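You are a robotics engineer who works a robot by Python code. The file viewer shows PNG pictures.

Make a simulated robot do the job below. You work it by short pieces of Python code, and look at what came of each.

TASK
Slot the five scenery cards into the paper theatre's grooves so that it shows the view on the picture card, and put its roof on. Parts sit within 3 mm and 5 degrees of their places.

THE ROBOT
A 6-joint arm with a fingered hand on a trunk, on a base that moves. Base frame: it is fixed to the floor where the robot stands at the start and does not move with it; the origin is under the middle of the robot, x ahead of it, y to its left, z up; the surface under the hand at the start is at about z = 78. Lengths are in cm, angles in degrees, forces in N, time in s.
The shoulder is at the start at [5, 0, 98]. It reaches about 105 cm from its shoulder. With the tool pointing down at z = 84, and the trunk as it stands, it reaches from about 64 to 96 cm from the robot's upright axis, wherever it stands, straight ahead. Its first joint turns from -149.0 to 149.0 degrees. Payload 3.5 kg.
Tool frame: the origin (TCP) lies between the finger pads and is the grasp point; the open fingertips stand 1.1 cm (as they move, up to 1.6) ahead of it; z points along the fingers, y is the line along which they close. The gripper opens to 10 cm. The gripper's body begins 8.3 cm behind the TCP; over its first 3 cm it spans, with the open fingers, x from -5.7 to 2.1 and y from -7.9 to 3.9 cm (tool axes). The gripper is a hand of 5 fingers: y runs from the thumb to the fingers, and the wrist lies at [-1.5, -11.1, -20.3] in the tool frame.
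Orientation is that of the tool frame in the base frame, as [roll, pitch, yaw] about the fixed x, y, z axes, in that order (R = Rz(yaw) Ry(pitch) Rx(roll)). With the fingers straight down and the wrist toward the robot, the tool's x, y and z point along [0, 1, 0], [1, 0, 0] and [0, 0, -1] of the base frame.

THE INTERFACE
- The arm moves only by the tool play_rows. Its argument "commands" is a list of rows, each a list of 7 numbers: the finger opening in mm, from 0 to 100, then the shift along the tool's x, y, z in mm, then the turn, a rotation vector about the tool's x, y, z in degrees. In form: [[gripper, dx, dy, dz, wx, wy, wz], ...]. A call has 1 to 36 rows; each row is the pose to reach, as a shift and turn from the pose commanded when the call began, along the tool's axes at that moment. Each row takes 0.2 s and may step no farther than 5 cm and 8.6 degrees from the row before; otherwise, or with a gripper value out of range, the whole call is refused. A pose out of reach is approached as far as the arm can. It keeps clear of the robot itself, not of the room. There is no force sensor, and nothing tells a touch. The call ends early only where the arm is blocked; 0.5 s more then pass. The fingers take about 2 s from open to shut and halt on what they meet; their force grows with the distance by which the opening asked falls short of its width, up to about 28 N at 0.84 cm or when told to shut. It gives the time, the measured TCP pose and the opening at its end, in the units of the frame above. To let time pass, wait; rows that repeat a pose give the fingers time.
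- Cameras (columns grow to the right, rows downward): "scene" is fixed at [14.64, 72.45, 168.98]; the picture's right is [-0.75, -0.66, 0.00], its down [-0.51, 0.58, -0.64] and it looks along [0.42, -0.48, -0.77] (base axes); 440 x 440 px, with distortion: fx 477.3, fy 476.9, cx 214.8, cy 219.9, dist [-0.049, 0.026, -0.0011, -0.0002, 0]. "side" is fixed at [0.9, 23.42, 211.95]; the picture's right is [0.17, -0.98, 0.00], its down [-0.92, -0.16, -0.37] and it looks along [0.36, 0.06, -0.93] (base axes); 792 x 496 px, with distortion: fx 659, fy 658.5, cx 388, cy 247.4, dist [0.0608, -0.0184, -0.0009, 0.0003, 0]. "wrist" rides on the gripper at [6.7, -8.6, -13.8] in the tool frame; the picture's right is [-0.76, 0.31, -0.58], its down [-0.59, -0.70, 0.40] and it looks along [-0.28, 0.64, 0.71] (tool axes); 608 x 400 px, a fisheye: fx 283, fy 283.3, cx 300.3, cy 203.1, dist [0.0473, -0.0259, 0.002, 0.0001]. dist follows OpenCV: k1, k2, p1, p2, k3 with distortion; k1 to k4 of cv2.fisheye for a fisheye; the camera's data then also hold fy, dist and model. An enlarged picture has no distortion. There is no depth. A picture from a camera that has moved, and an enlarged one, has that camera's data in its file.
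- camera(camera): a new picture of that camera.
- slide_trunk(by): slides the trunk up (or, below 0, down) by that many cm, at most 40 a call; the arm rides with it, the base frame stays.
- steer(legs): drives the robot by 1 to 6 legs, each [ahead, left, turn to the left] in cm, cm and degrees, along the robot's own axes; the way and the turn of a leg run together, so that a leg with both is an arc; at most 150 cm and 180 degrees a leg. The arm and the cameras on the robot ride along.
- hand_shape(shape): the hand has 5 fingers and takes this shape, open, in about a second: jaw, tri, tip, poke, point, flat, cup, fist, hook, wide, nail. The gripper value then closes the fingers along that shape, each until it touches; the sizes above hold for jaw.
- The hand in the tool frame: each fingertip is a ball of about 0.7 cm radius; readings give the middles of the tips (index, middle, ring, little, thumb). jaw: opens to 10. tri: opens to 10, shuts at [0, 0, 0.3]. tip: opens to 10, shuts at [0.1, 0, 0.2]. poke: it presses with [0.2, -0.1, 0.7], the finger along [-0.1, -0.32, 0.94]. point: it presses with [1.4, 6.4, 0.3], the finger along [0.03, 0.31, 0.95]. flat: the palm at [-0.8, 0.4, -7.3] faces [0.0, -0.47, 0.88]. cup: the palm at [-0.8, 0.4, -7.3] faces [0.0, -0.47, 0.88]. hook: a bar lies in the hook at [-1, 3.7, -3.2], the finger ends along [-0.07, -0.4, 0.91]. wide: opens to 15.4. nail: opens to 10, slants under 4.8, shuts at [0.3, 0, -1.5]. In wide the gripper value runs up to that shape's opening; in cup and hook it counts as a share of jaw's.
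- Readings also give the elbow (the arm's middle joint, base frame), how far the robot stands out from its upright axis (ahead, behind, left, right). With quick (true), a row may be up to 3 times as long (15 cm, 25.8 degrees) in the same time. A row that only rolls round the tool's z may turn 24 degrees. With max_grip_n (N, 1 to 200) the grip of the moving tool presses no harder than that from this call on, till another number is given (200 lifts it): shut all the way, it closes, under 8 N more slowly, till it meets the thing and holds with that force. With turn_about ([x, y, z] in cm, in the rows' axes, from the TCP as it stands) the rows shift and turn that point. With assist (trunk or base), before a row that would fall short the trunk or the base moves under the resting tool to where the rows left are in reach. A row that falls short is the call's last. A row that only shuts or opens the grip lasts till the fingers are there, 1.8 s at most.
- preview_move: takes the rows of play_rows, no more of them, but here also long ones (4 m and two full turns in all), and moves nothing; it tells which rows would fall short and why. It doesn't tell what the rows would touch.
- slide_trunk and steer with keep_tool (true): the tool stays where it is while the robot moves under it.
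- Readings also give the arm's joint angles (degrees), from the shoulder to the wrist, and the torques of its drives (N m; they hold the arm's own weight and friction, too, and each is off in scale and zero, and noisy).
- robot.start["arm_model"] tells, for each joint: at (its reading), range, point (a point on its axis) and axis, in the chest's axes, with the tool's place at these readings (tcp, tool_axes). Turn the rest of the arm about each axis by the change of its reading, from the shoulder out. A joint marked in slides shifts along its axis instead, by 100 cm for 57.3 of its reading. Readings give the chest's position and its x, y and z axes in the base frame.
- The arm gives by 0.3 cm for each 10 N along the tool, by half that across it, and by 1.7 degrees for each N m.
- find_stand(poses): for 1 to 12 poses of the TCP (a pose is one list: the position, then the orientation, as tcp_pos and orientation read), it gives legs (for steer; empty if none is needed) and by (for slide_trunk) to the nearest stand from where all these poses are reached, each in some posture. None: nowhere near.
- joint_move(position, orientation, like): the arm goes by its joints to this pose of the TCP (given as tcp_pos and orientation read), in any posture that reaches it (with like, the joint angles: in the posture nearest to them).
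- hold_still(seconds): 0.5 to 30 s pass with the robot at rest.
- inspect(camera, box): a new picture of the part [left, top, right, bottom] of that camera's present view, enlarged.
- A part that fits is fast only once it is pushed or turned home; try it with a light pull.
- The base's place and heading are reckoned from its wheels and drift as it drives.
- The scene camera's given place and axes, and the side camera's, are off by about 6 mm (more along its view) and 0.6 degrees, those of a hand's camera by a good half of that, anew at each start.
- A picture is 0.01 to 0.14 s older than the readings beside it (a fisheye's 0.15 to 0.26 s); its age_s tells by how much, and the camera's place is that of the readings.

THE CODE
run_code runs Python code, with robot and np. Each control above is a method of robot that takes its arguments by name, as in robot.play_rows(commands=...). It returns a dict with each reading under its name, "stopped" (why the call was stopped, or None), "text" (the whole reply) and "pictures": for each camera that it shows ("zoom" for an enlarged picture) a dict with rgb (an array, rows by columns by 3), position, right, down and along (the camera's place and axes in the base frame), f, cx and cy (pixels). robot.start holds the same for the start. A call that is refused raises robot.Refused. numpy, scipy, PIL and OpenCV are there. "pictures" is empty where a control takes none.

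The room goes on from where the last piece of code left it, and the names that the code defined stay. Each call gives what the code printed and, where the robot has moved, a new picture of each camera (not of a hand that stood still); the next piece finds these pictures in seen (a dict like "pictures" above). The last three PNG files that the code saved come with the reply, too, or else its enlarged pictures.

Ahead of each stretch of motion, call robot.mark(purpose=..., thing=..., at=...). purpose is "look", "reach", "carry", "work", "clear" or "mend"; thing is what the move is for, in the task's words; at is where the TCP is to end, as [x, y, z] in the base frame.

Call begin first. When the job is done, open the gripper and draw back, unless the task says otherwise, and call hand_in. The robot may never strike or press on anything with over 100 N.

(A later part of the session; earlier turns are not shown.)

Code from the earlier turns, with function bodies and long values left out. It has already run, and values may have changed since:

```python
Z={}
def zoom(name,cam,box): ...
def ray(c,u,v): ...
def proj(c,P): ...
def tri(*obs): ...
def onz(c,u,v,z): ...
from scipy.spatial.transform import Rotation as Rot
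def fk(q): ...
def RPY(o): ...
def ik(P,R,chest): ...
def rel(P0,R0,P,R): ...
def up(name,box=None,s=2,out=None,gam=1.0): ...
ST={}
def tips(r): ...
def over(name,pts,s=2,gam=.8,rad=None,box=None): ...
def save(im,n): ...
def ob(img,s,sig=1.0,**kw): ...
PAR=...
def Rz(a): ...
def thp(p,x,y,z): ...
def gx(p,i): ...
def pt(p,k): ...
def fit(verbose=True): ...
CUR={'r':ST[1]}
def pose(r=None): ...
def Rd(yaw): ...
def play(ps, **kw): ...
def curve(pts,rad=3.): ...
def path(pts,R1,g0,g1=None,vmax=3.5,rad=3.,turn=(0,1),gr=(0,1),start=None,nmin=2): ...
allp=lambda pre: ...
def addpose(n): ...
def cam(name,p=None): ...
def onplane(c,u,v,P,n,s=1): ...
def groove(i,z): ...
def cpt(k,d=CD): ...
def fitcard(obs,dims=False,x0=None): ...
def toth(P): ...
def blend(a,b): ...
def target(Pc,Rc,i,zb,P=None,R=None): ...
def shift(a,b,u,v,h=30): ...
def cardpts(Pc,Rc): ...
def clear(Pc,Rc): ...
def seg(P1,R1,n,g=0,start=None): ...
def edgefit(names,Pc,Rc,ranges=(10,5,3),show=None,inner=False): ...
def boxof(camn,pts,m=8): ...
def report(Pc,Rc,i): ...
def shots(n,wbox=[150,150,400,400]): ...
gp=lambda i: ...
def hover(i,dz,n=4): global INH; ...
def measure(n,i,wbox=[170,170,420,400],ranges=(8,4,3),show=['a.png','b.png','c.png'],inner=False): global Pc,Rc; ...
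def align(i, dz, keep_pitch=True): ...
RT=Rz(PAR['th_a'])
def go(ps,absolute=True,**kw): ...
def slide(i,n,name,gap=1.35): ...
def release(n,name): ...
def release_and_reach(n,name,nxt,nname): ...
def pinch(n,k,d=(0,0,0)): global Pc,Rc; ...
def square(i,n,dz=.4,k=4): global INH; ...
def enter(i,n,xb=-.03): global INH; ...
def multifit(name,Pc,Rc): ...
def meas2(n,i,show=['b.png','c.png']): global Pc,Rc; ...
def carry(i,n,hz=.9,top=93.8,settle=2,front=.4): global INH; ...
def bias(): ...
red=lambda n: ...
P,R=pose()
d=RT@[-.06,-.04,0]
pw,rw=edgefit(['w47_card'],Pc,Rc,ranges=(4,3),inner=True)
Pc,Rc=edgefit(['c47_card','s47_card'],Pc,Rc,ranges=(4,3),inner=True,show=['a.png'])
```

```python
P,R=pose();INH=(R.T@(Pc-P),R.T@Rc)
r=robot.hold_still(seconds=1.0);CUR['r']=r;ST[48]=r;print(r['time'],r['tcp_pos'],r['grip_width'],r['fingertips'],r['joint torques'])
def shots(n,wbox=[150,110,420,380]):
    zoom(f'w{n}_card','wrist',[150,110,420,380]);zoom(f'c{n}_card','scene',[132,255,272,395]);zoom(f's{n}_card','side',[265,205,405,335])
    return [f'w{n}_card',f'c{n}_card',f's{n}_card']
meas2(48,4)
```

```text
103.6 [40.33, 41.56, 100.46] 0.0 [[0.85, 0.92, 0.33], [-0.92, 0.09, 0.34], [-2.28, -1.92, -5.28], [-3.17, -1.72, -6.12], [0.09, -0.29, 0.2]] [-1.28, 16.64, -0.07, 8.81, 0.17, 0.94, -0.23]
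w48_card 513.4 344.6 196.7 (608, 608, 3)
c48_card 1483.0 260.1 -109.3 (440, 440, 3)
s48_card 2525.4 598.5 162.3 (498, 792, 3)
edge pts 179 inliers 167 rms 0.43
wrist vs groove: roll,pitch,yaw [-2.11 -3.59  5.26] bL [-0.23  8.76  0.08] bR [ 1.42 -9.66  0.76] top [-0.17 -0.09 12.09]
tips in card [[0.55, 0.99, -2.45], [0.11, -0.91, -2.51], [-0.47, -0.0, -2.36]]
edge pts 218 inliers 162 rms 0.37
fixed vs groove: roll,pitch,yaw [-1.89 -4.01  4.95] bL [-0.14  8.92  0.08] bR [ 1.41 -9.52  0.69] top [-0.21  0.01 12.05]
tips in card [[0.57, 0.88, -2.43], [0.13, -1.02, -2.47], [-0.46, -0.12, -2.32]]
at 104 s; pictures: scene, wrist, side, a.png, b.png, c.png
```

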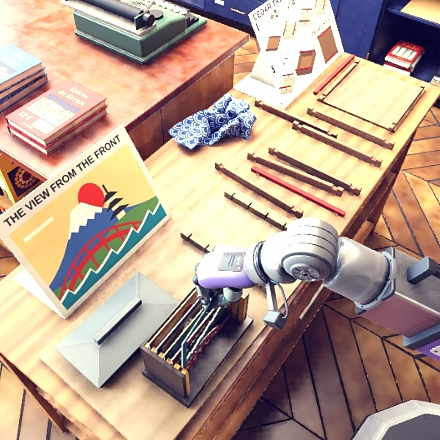

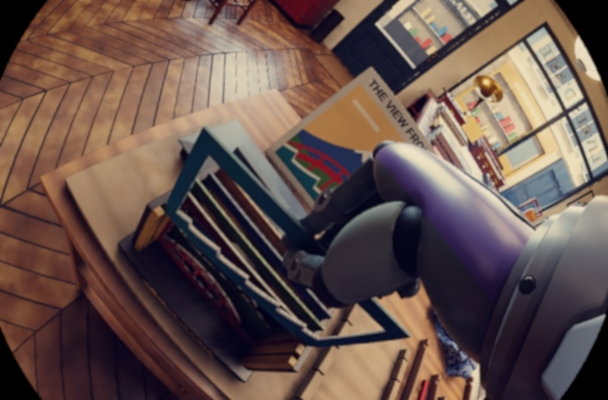

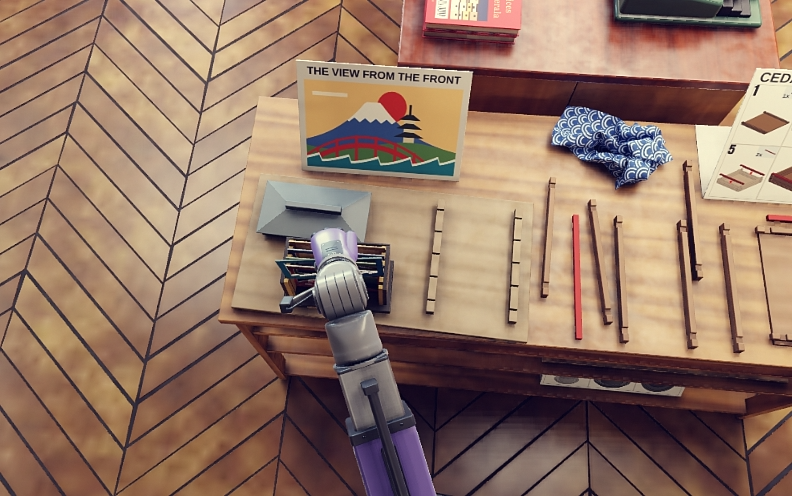

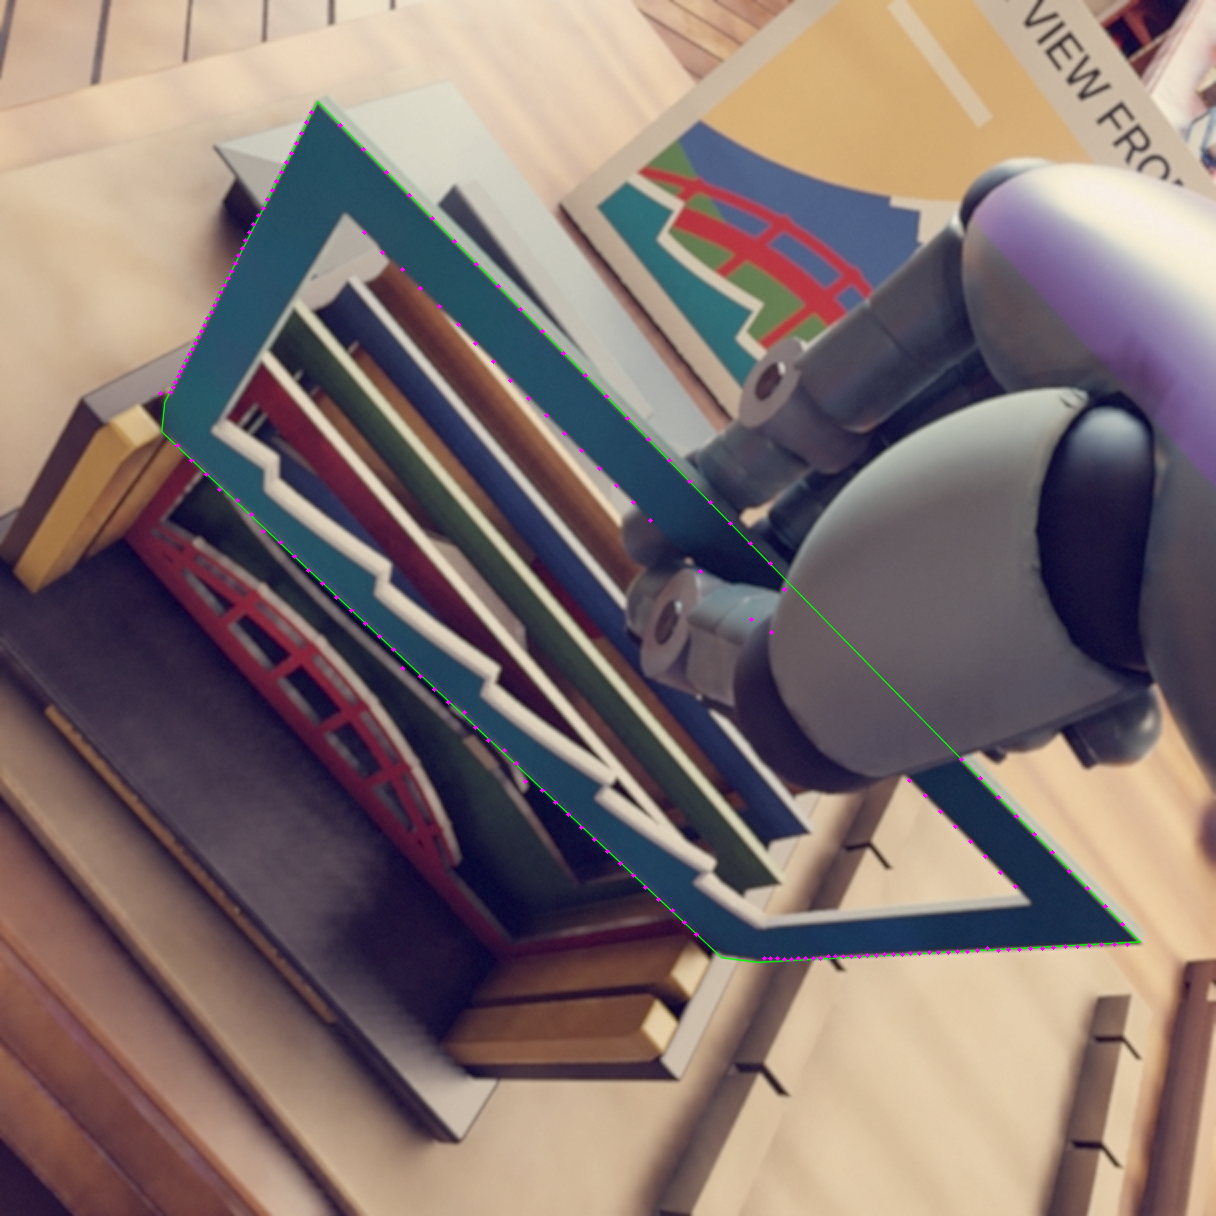

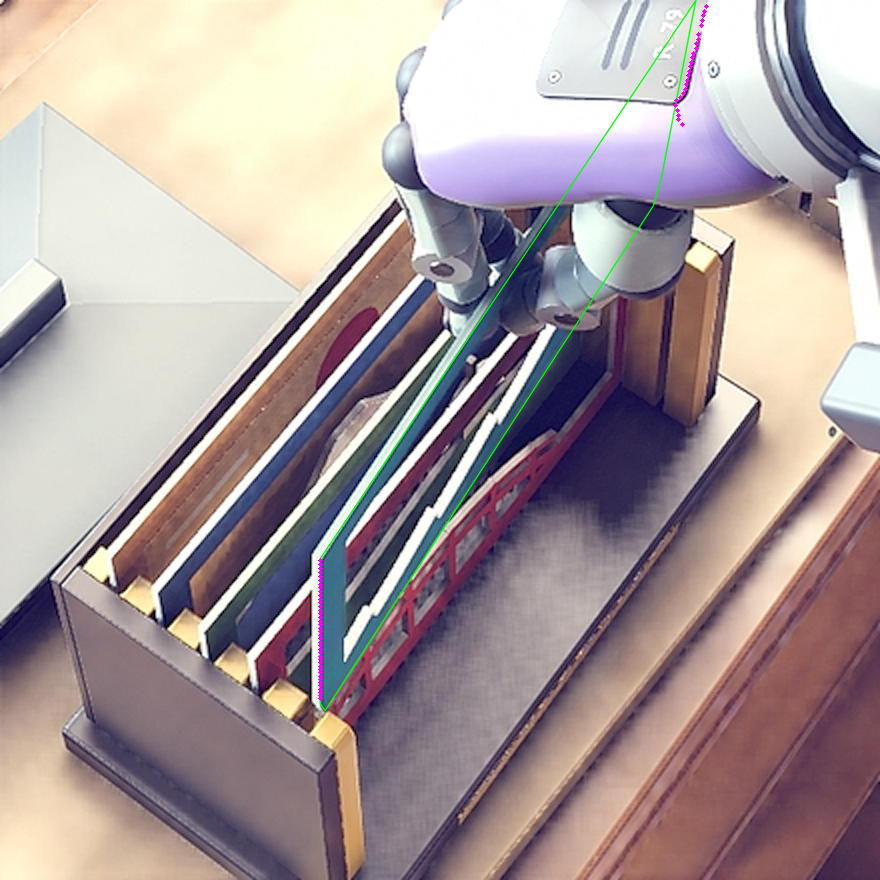

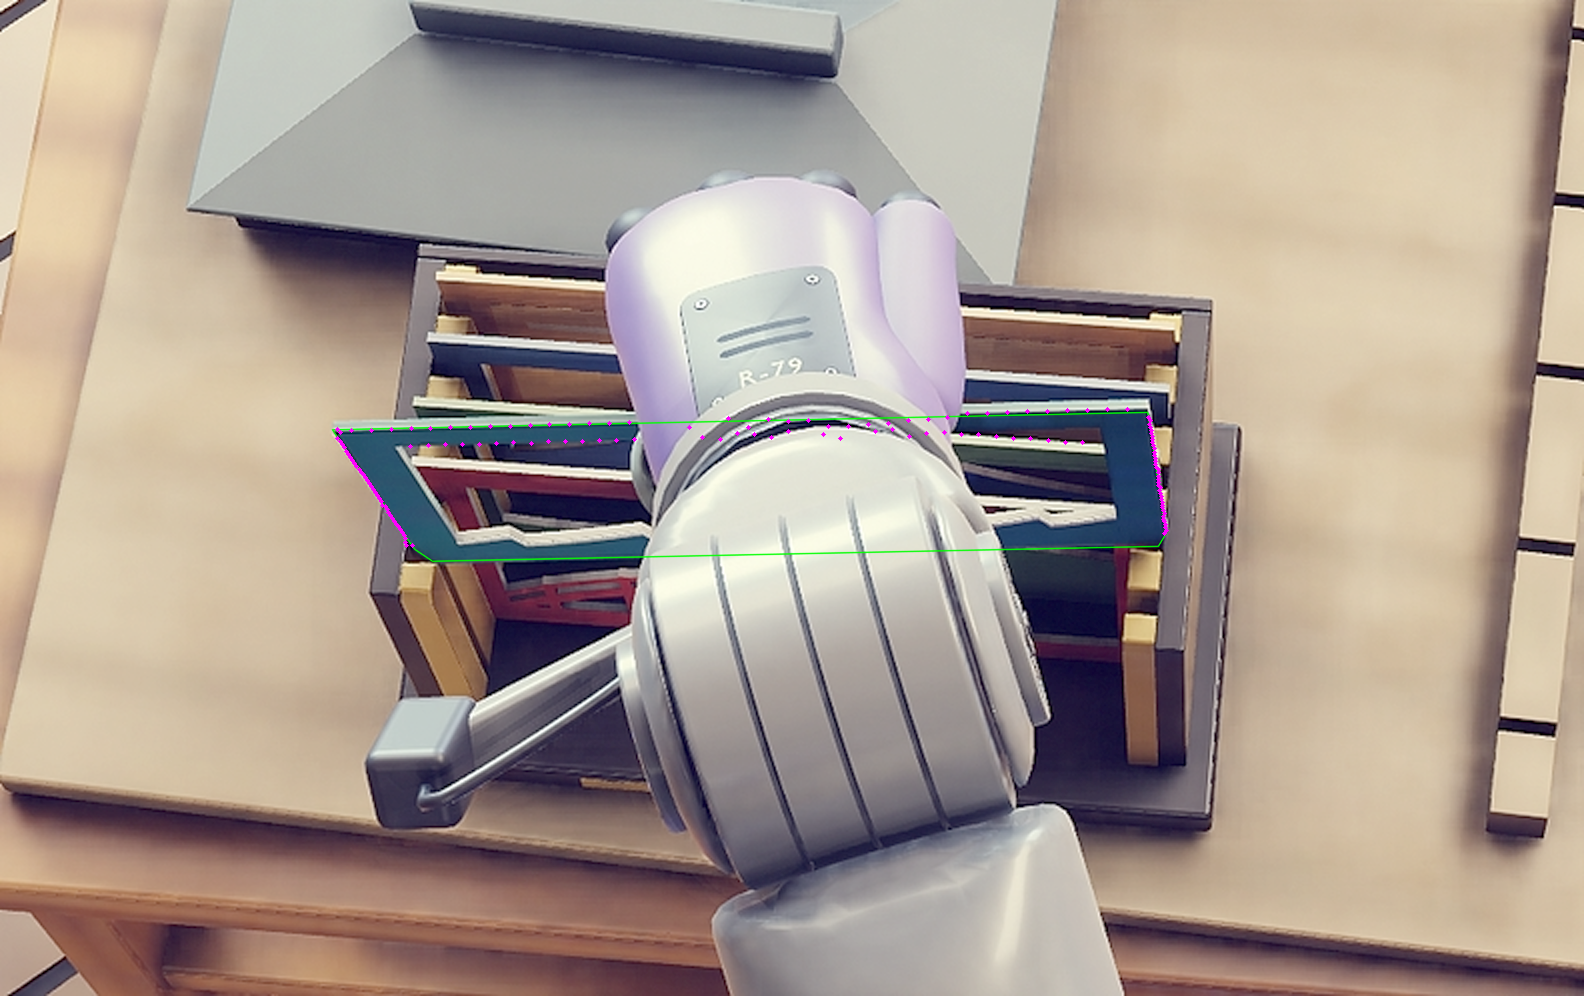

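```python
import inspect as _i
print(pose())
print(Pc,Rc)
print(INH)
print(ST[48].keys() if isinstance(ST[48],dict) else ST[48])
print([k for k in Z.keys()][-30:])
```

```text
(array([ 40.33,  41.56, 100.46]), array([[-0.39,  0.92,  0.08],
       [ 0.92,  0.39, -0.  ],
       [-0.03,  0.08, -1.  ]]))
[ 40.3   41.78 102.58] [[ 0.98 -0.19 -0.07]
 [ 0.19  0.98  0.02]
 [ 0.07 -0.03  1.  ]]
(array([ 0.14,  0.09, -2.32]), array([[-0.22,  0.97,  0.01],
       [ 0.97,  0.22,  0.01],
       [ 0.01,  0.01, -1.  ]]))
dict_keys(['stopped', 'text', 'time', 'tcp_pos', 'orientation', 'grip_width', 'shape', 'fingertips', 'joint angles', 'joint torques', 'elbow', 'trunk travel left (down, up)', 'robot x, y, heading', 'stands out', 'chest position', 'chest axes', 'pictures'])
['w36_card', 'c36_card', 's36_card', 'w37_card', 'c37_card', 's37_card', 'w38_card', 'c38_card', 's38_card', 'w39_card', 's41_th', 'w41_card', 'w42_card', 'w43_card', 'w43_g', 'w44_card', 'w45_card', 'c45_card', 's45_card', 'w46_card', 'c46_card', 's46_card', 'w47_card', 'c47_card', 's47_card', 'w47_g', 'c47_g', 'w48_card', 'c48_card', 's48_card']
at 104 s; pictures: none, as the robot has not moved
```

```python
up('w48_card',s=1,out='a.png',gam=0.8); up('c48_card',s=1,out='b.png',gam=0.8); up('s48_card',s=1,out='c.png',gam=0.8)
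for k in ['w48_card','c48_card','s48_card']:
    print(k, Z[k]['rgb'].shape, Z[k]['f'])
print(ST[48]['text'])
```

```text
w48_card (608, 608, 3) 513.4
c48_card (440, 440, 3) 1483.0
s48_card (498, 792, 3) 2525.4
time: 103.6
tcp_pos: [40.33, 41.56, 100.46]
orientation: [175.6, 1.9, 113.0]
grip_width: 0.0
shape: tri
fingertips: [[0.85, 0.92, 0.33], [-0.92, 0.09, 0.34], [-2.28, -1.92, -5.28], [-3.17, -1.72, -6.12], [0.09, -0.29, 0.2]]
joint angles: [-28.6, 114.2, 0.0, 4.0, -5.5, -72.4, 4.3]
joint torques: [-1.28, 16.64, -0.07, 8.81, 0.17, 0.94, -0.23]
elbow: [19.29, 31.36, 116.23]
trunk travel left (down, up): [-47.5, 23.5]
robot x, y, heading: [-21.49, 12.09, -0.3]
stands out: [66.0, 34.5, 33.9, 31.3]
chest position: [-20.33, 12.07, 98.04]
chest axes: [[0.9999, -0.003, -0.0132], [0.0029, 1.0, -0.0013], [0.0132, 0.0012, 0.9999]]
at 104 s; pictures: a.png, b.png, c.png
```

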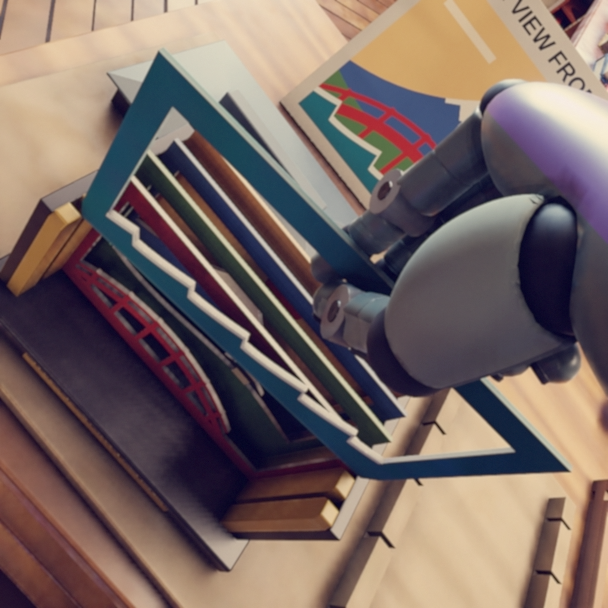

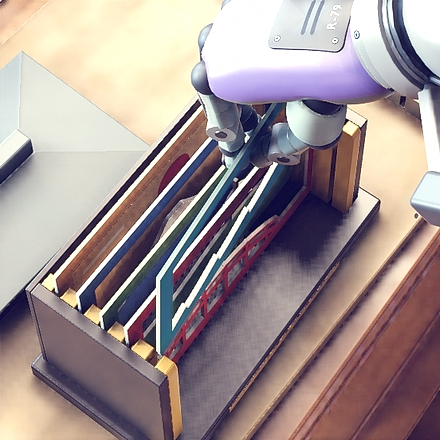

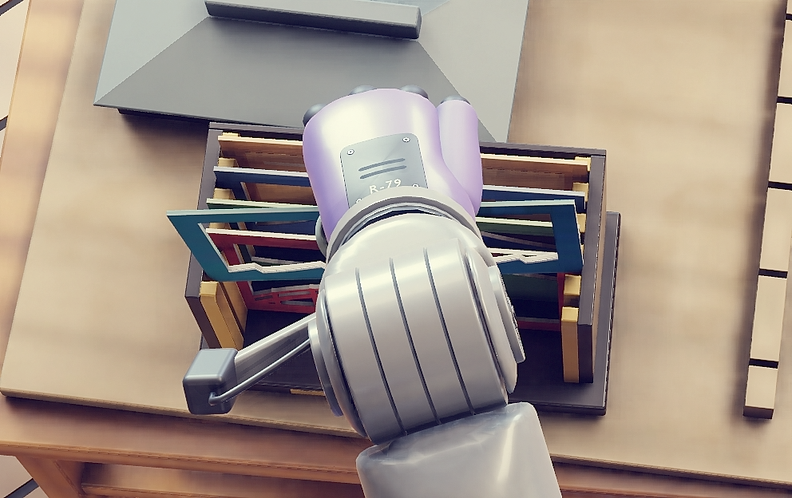

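```python
import dis
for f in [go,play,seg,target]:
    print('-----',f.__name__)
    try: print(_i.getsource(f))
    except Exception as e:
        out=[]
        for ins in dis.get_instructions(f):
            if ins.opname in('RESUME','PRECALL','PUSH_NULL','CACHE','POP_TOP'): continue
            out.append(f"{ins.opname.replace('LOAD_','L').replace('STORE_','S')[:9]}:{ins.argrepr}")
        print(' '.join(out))
```

```text
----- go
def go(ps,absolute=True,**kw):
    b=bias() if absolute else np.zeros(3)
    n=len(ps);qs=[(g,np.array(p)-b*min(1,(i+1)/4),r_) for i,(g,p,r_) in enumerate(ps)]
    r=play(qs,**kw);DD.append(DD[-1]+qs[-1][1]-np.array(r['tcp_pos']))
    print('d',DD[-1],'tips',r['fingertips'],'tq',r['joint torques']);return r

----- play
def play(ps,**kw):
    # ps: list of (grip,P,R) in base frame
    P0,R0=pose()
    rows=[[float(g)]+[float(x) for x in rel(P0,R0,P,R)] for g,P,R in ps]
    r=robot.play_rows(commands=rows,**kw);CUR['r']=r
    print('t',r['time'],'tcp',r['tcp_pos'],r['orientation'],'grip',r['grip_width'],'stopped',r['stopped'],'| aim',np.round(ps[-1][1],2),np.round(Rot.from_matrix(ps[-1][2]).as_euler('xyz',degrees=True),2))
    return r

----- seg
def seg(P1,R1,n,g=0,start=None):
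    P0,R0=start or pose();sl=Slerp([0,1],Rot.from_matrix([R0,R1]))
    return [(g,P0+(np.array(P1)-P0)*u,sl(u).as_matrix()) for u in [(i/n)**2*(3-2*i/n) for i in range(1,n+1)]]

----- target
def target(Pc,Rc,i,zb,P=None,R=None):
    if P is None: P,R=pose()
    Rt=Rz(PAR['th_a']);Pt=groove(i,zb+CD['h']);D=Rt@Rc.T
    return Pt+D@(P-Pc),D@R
at 104 s; pictures: none, as the robot has not moved
```

```python
P,R=pose();INH=(R.T@(Pc-P),R.T@Rc)
Pt,Rt=target(Pc,Rc,4,PAR['th_z']+.6)
print(Pt,Rot.from_matrix(Rt).as_euler('xyz',degrees=True))
robot.mark(purpose='mend',thing='waves card',at=[float(v) for v in Pt])
ps=seg(Pt,Rt,5)
# rise first so that the left corner is clear of the posts
ps=[(g,np.r_[p[:2],P[2]+(Pt[2]-P[2])*min(1,(i+1)/2)],r) for i,(g,p,r) in enumerate(ps)]
ps+=ps[-1:]*2
ST[49]=go(ps,absolute=False)
meas2(49,4)
```

```text
[ 40.37  41.62 100.71] [179.11  -0.8  108.15]
t 105.0 tcp [40.28, 41.69, 100.7] [179.2, -0.6, 108.3] grip 0.0 stopped None | aim [ 40.37  41.62 100.71] [179.11  -0.8  108.15]
d [-0.24  0.14  0.01] tips [[0.85, 0.92, 0.33], [-0.92, 0.09, 0.34], [-2.28, -1.92, -5.28], [-3.17, -1.72, -6.12], [0.09, -0.29, 0.2]] tq [-0.87, 16.28, 0.72, 9.12, 0.04, 0.92, -0.24]
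w49_card 513.4 344.6 196.7 (608, 608, 3)
c49_card 1483.0 260.1 -109.3 (440, 440, 3)
s49_card 2525.4 598.5 162.3 (498, 792, 3)
edge pts 176 inliers 163 rms 0.41
wrist vs groove: roll,pitch,yaw [-1.72  0.49  2.06] bL [-0.42  8.91  0.13] bR [ 0.25 -9.58  0.69] top [ 0.    0.02 12.1 ]
tips in card [[0.54, 0.99, -2.21], [0.04, -0.9, -2.31], [-0.52, 0.02, -2.14]]
edge pts 300 inliers 239 rms 0.29
fixed vs groove: roll,pitch,yaw [-1.42  0.31  2.12] bL [-0.4   9.01  0.19] bR [ 0.29 -9.48  0.65] top [-0.    0.06 12.11]
tips in card [[0.53, 0.94, -2.23], [0.03, -0.95, -2.31], [-0.52, -0.03, -2.15]]
at 105 s; pictures: scene, wrist, side, a.png, b.png, c.png
```

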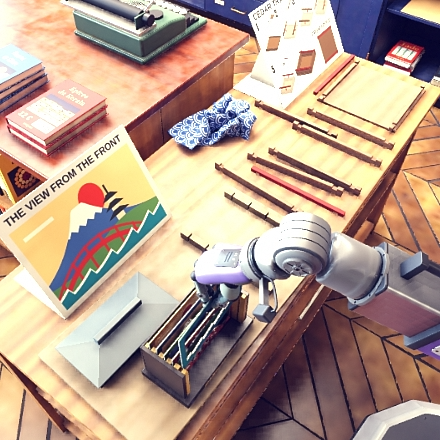

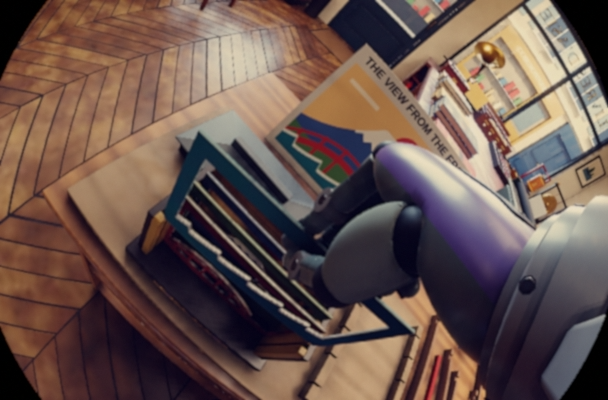

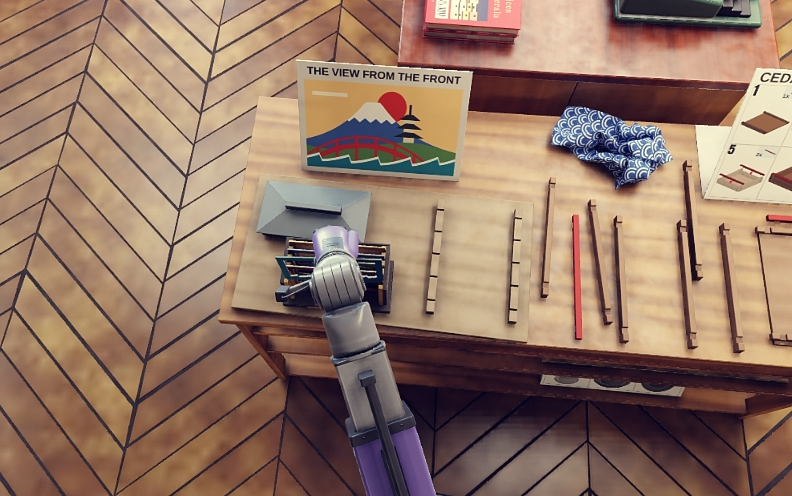

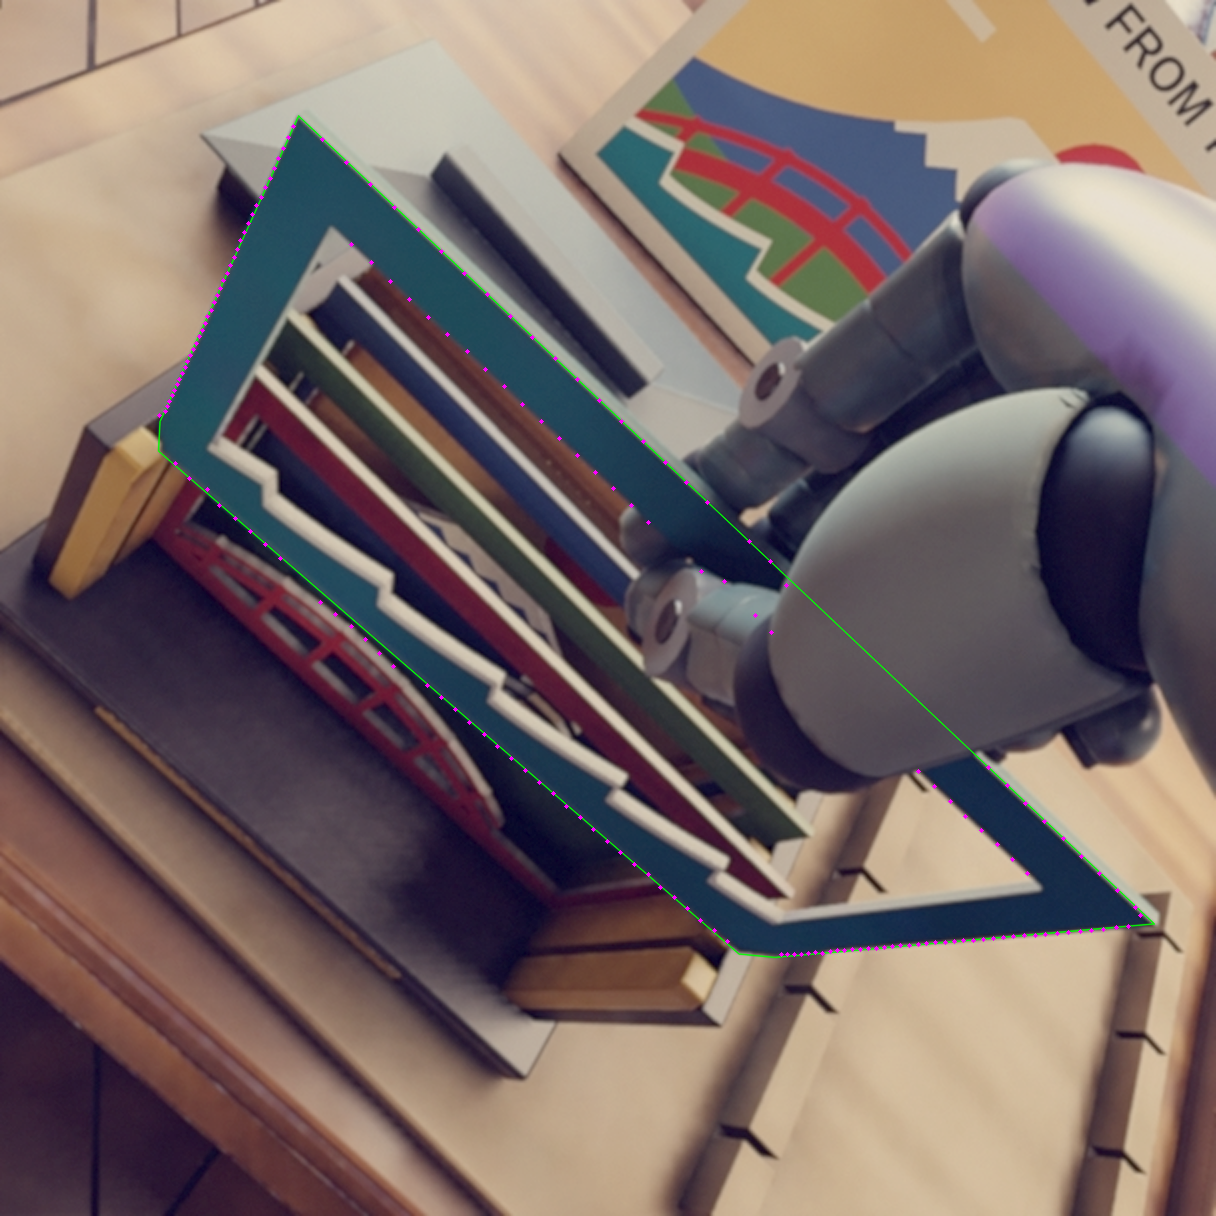

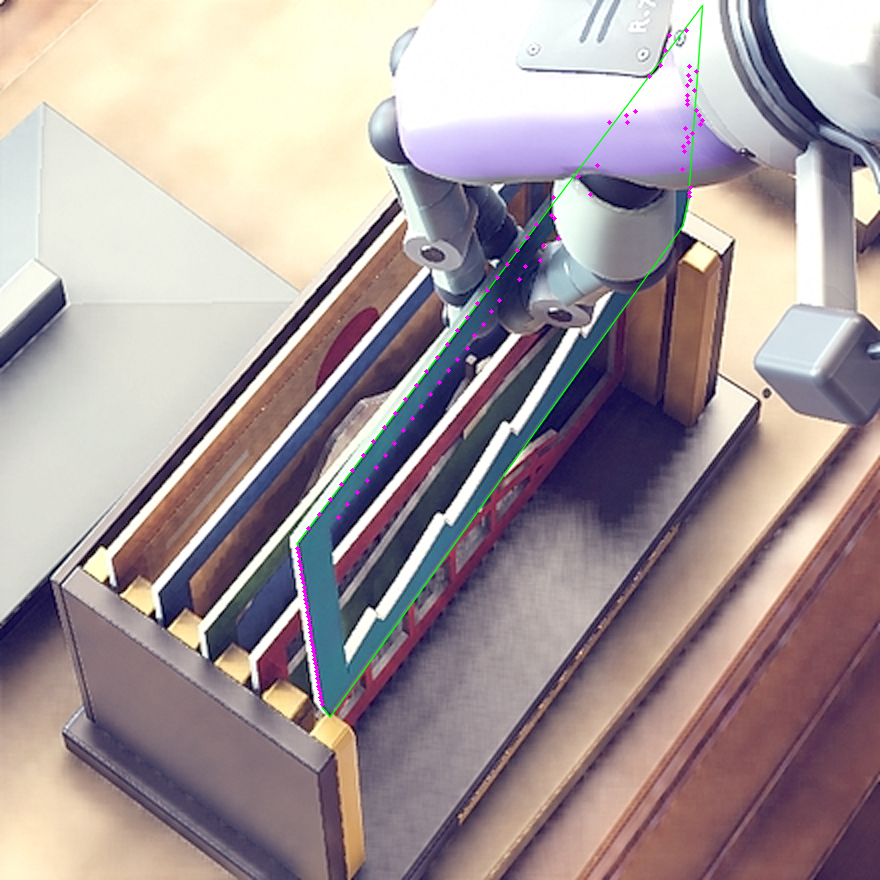

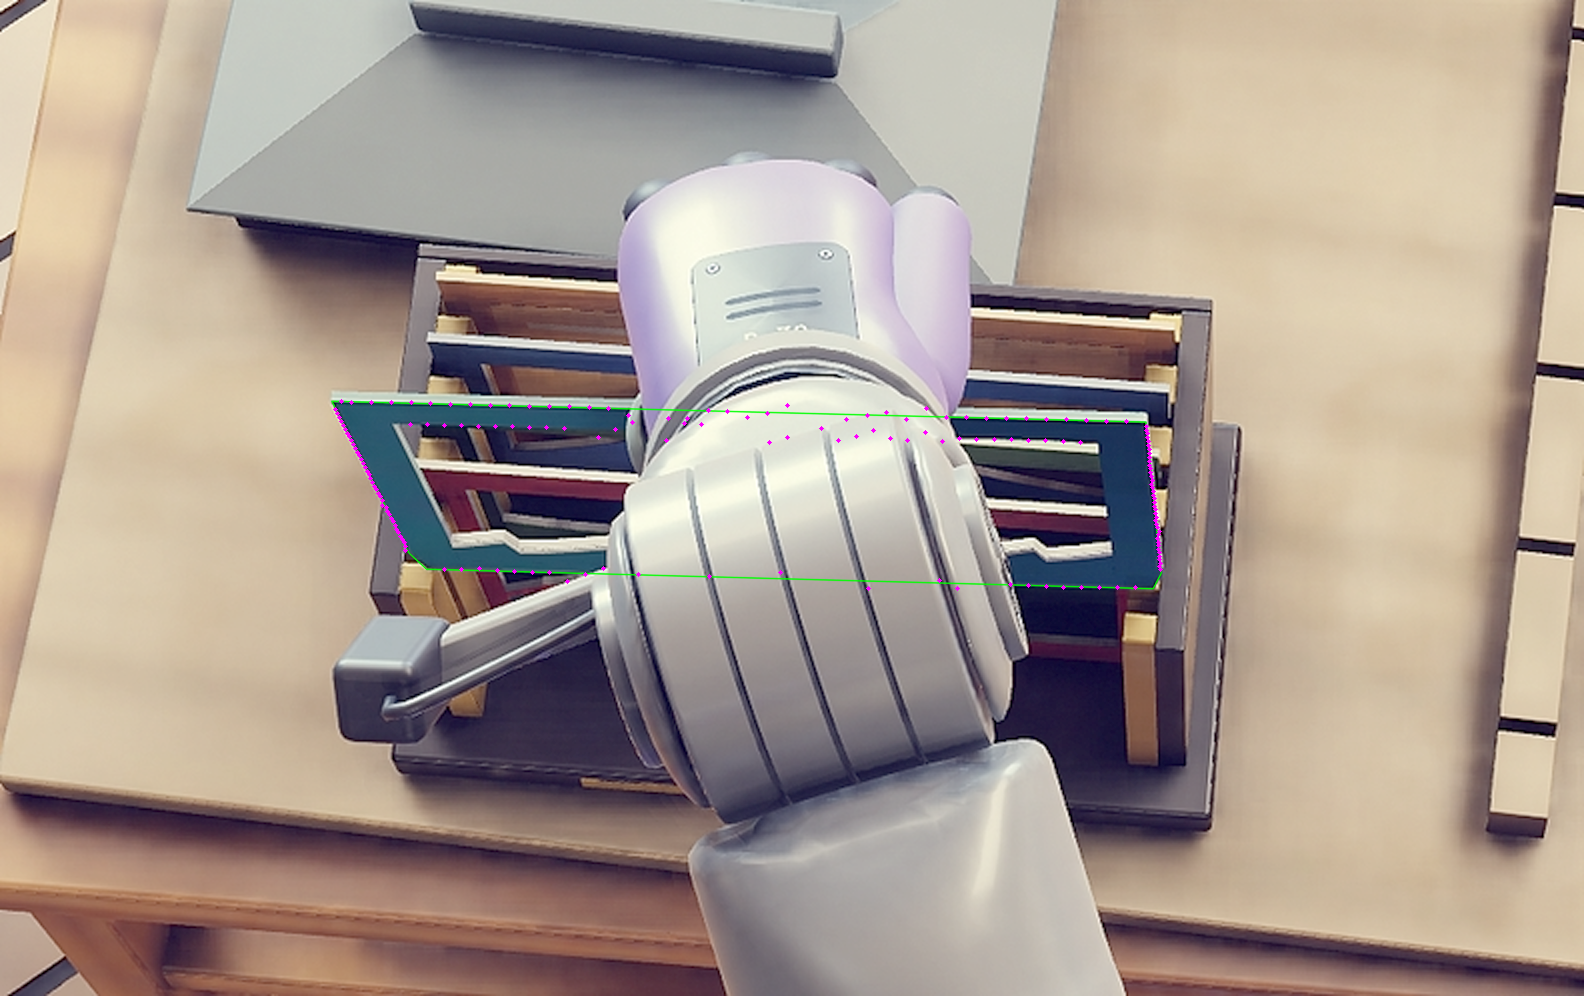

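```python
P,R=pose();INH=(R.T@(Pc-P),R.T@Rc)
D=Rz(-2.3);Pt=Pc+D@(P-Pc)+RT@[.05,.2,.1];Rt=D@R
robot.mark(purpose='mend',thing='waves card',at=[float(v) for v in Pt])
ps=seg(Pt,Rt,3);ps+=ps[-1:]*2
ST[50]=go(ps,absolute=False)
meas2(50,4)
```

```text
t 106.1 tcp [40.25, 41.85, 100.81] [179.3, -0.6, 105.6] grip 0.0 stopped None | aim [ 40.3  41.9 100.8] [179.2  -0.6 106. ]
d [-0.19  0.19  0.  ] tips [[0.85, 0.92, 0.33], [-0.92, 0.09, 0.34], [-2.28, -1.92, -5.28], [-3.17, -1.72, -6.12], [0.09, -0.29, 0.2]] tq [-1.05, 17.27, 0.08, 9.13, 0.06, 0.86, -0.23]
w50_card 513.4 344.6 196.7 (608, 608, 3)
c50_card 1483.0 260.1 -109.3 (440, 440, 3)
s50_card 2525.4 598.5 162.3 (498, 792, 3)
edge pts 173 inliers 166 rms 0.39
wrist vs groove: roll,pitch,yaw [-1.59  0.93 -0.5 ] bL [-0.04  9.08  0.33] bR [-0.19 -9.43  0.84] top [ 0.07  0.15 12.28]
tips in card [[0.47, 1.01, -2.27], [-0.03, -0.88, -2.37], [-0.59, 0.04, -2.21]]
edge pts 306 inliers 241 rms 0.34
fixed vs groove: roll,pitch,yaw [-1.67  0.06 -0.39] bL [0.08 9.19 0.27] bR [-0.05 -9.32  0.81] top [ 0.03  0.28 12.23]
tips in card [[0.49, 0.88, -2.24], [-0.02, -1.01, -2.33], [-0.57, -0.08, -2.16]]
at 106 s; pictures: scene, wrist, side, a.png, b.png, c.png
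```

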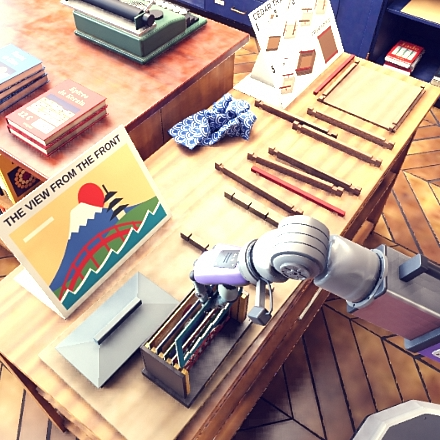

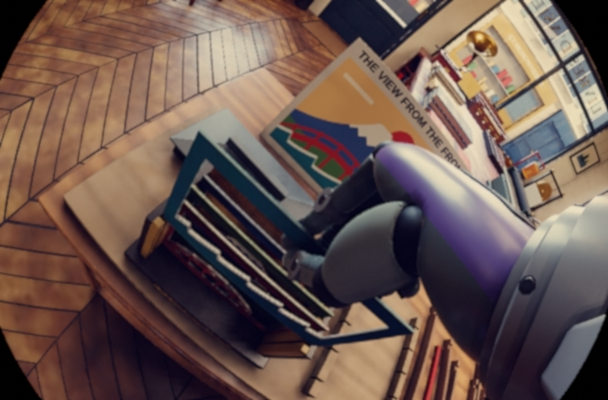

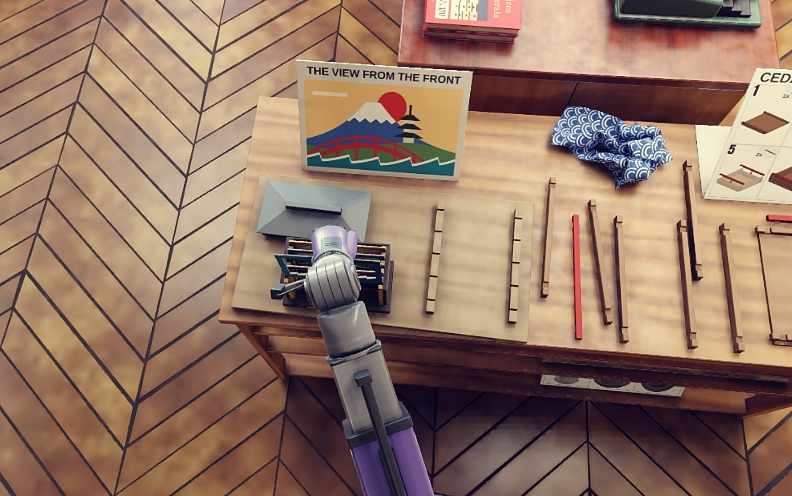

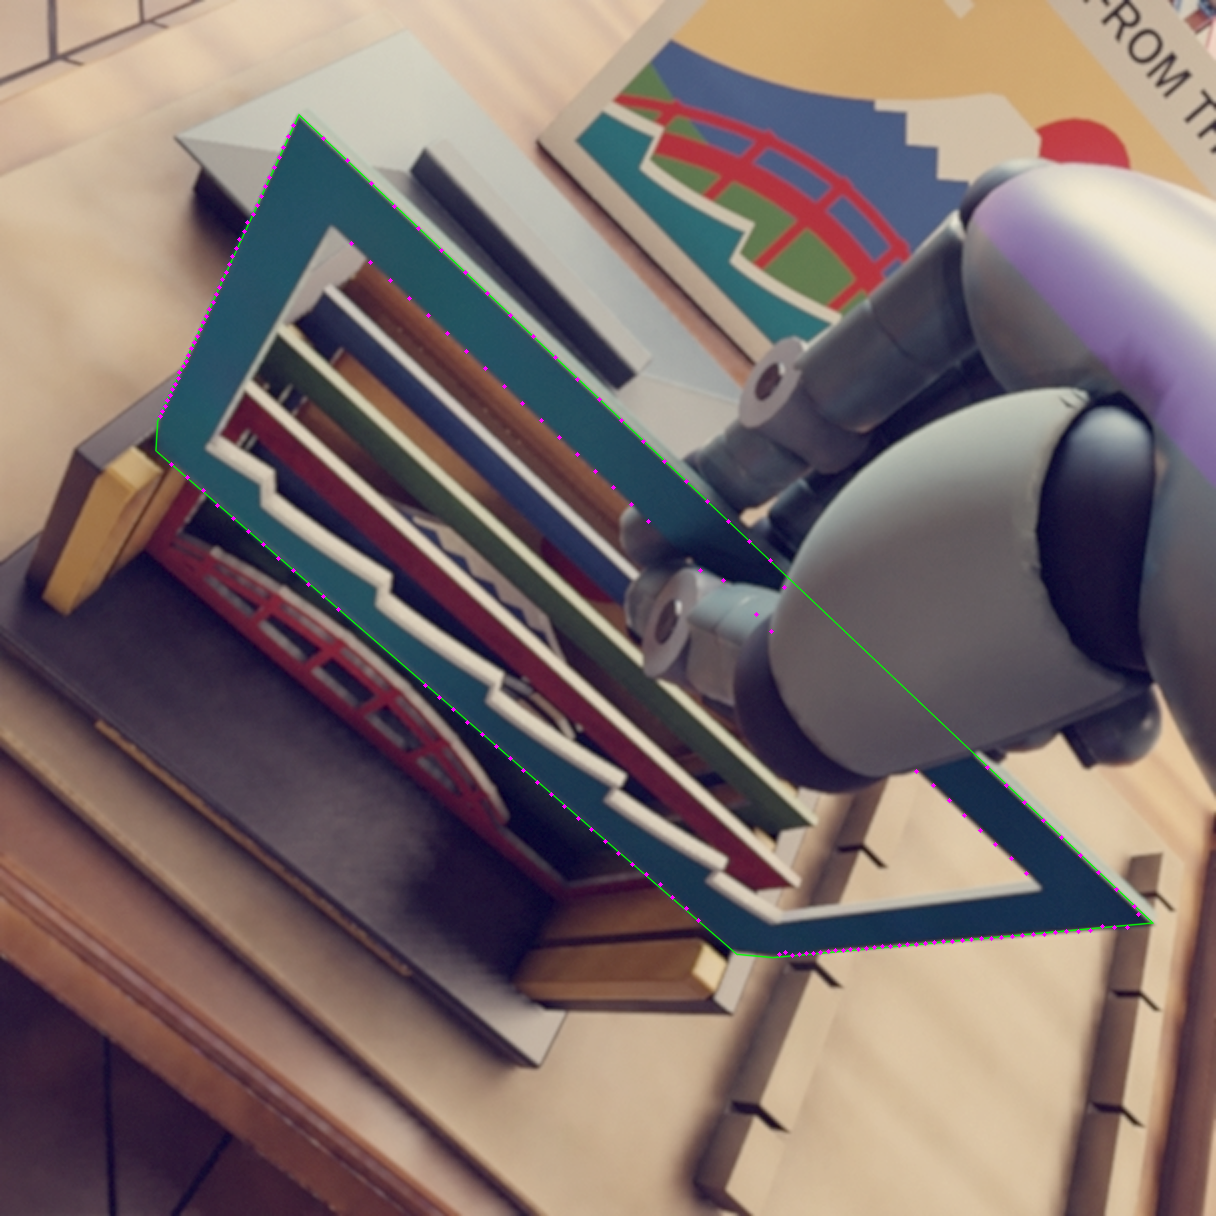

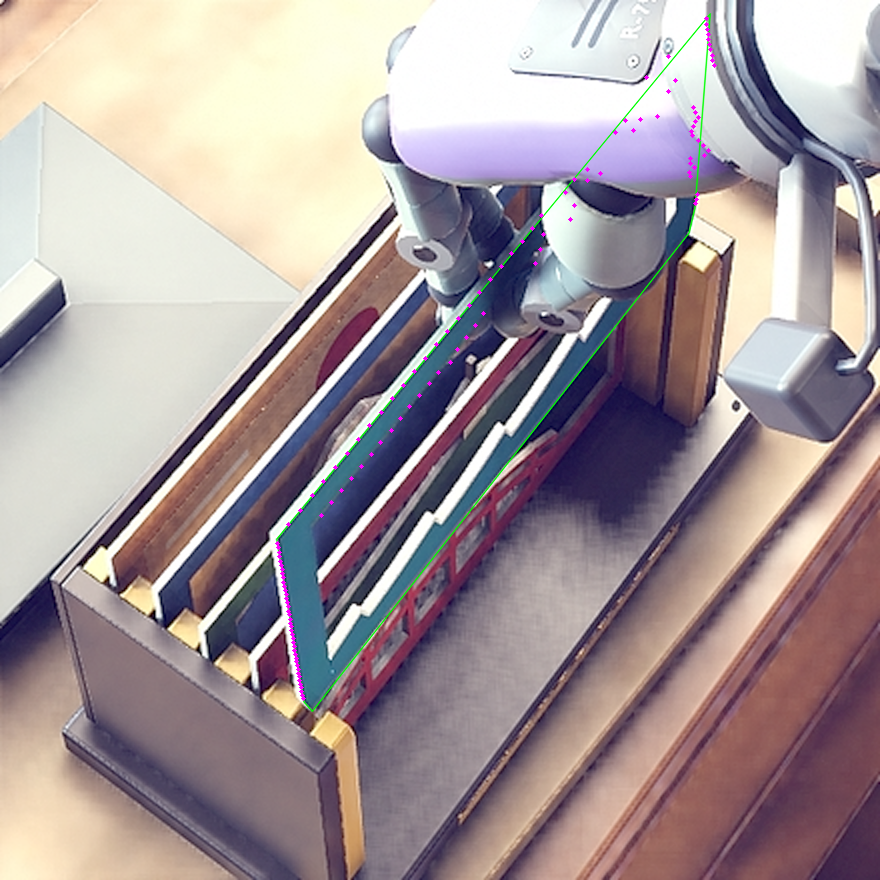

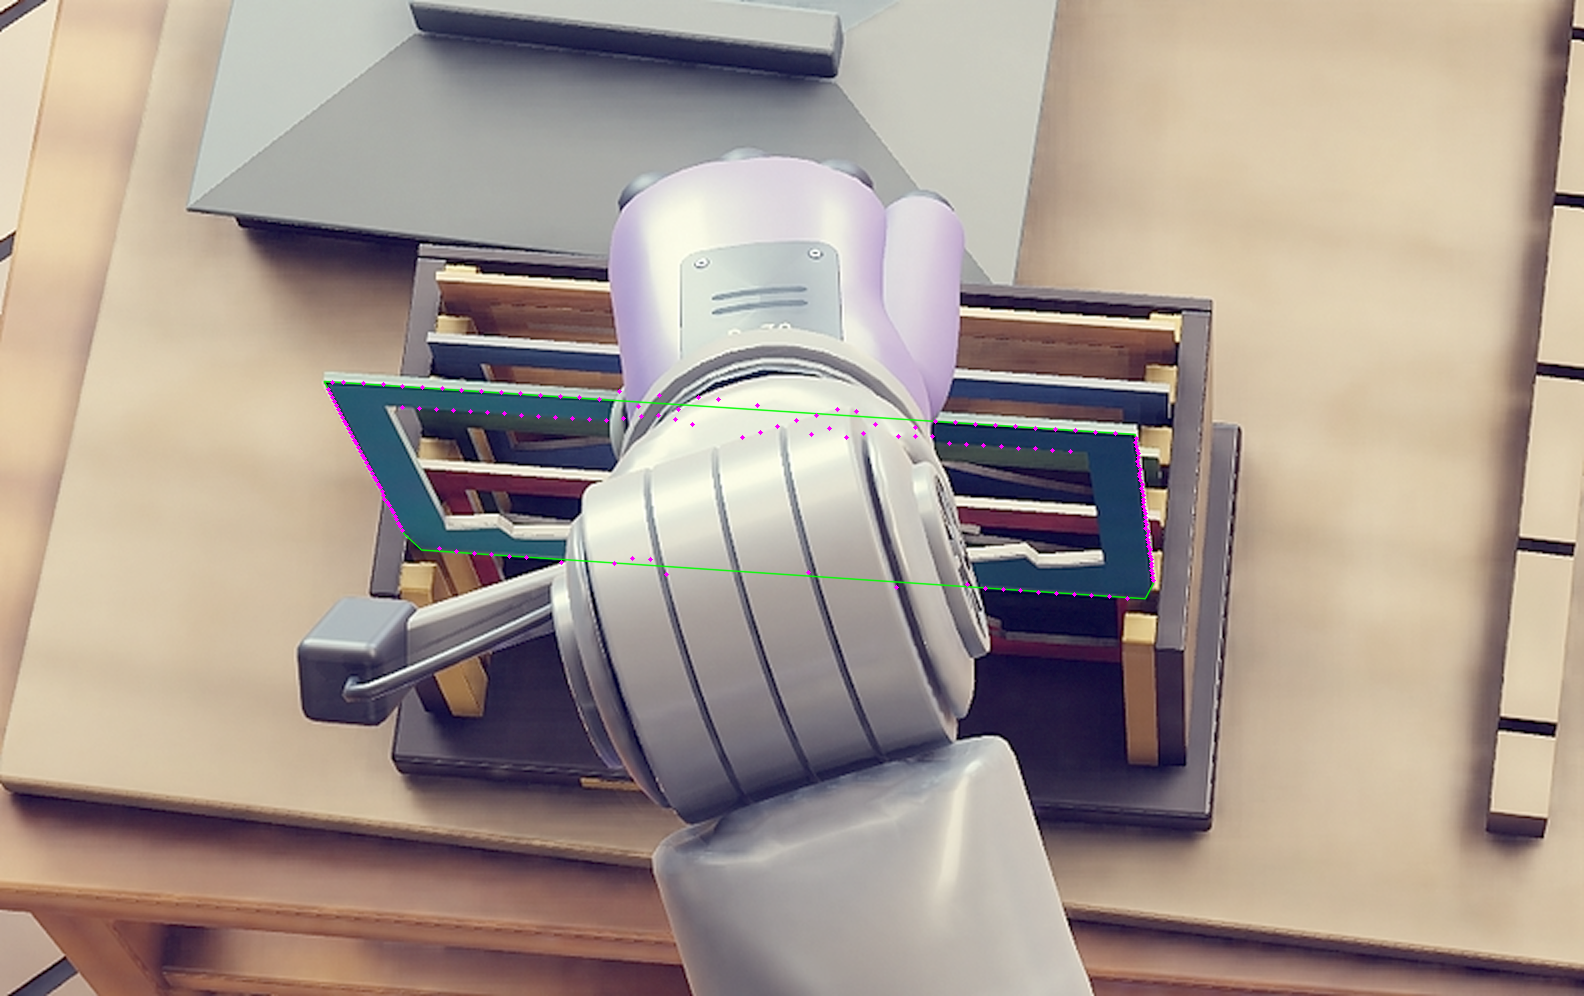

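```python
P,R=pose();INH=(R.T@(Pc-P),R.T@Rc)
Pt=P+RT@[.02,.03,0]
robot.mark(purpose='carry',thing='waves card',at=[float(v) for v in Pt-[0,0,2.2]])
ps=[(0,Pt-[0,0,z],R) for z in(.1,.35,.7,1.1,1.5,1.9,2.15,2.2,2.2)]
ST[51]=go(ps,absolute=False)
meas2(51,4)
```

```text
t 108.1 tcp [40.22, 42.26, 98.58] [179.3, -0.5, 105.6] grip 0.0 stopped None | aim [40.27 41.88 98.61] [179.3  -0.6 105.6]
d [-0.14 -0.19  0.03] tips [[0.85, 0.92, 0.33], [-0.92, 0.09, 0.34], [-2.28, -1.92, -5.28], [-3.17, -1.72, -6.12], [0.09, -0.29, 0.2]] tq [-0.93, 16.74, 0.59, 7.72, 0.02, 0.94, -0.16]
w51_card 513.4 344.6 196.7 (608, 608, 3)
c51_card 1483.0 260.1 -109.3 (440, 440, 3)
s51_card 2525.4 598.5 162.3 (498, 792, 3)
edge pts 167 inliers 152 rms 0.39
wrist vs groove: roll,pitch,yaw [-1.87  0.14 -0.17] bL [ 0.03  9.25 -1.8 ] bR [-0.02 -9.25 -1.19] top [ 0.03  0.39 10.19]
tips in card [[0.5, 1.19, -2.42], [-0.02, -0.69, -2.52], [-0.57, 0.23, -2.34]]
edge pts 309 inliers 221 rms 0.37
fixed vs groove: roll,pitch,yaw [-1.68  0.05 -0.12] bL [ 0.03  9.3  -1.92] bR [-0.01 -9.21 -1.38] top [ 0.02  0.39 10.04]
tips in card [[0.51, 1.18, -2.27], [-0.0, -0.7, -2.36], [-0.55, 0.22, -2.19]]
at 108 s; pictures: scene, wrist, side, a.png, b.png, c.png
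```

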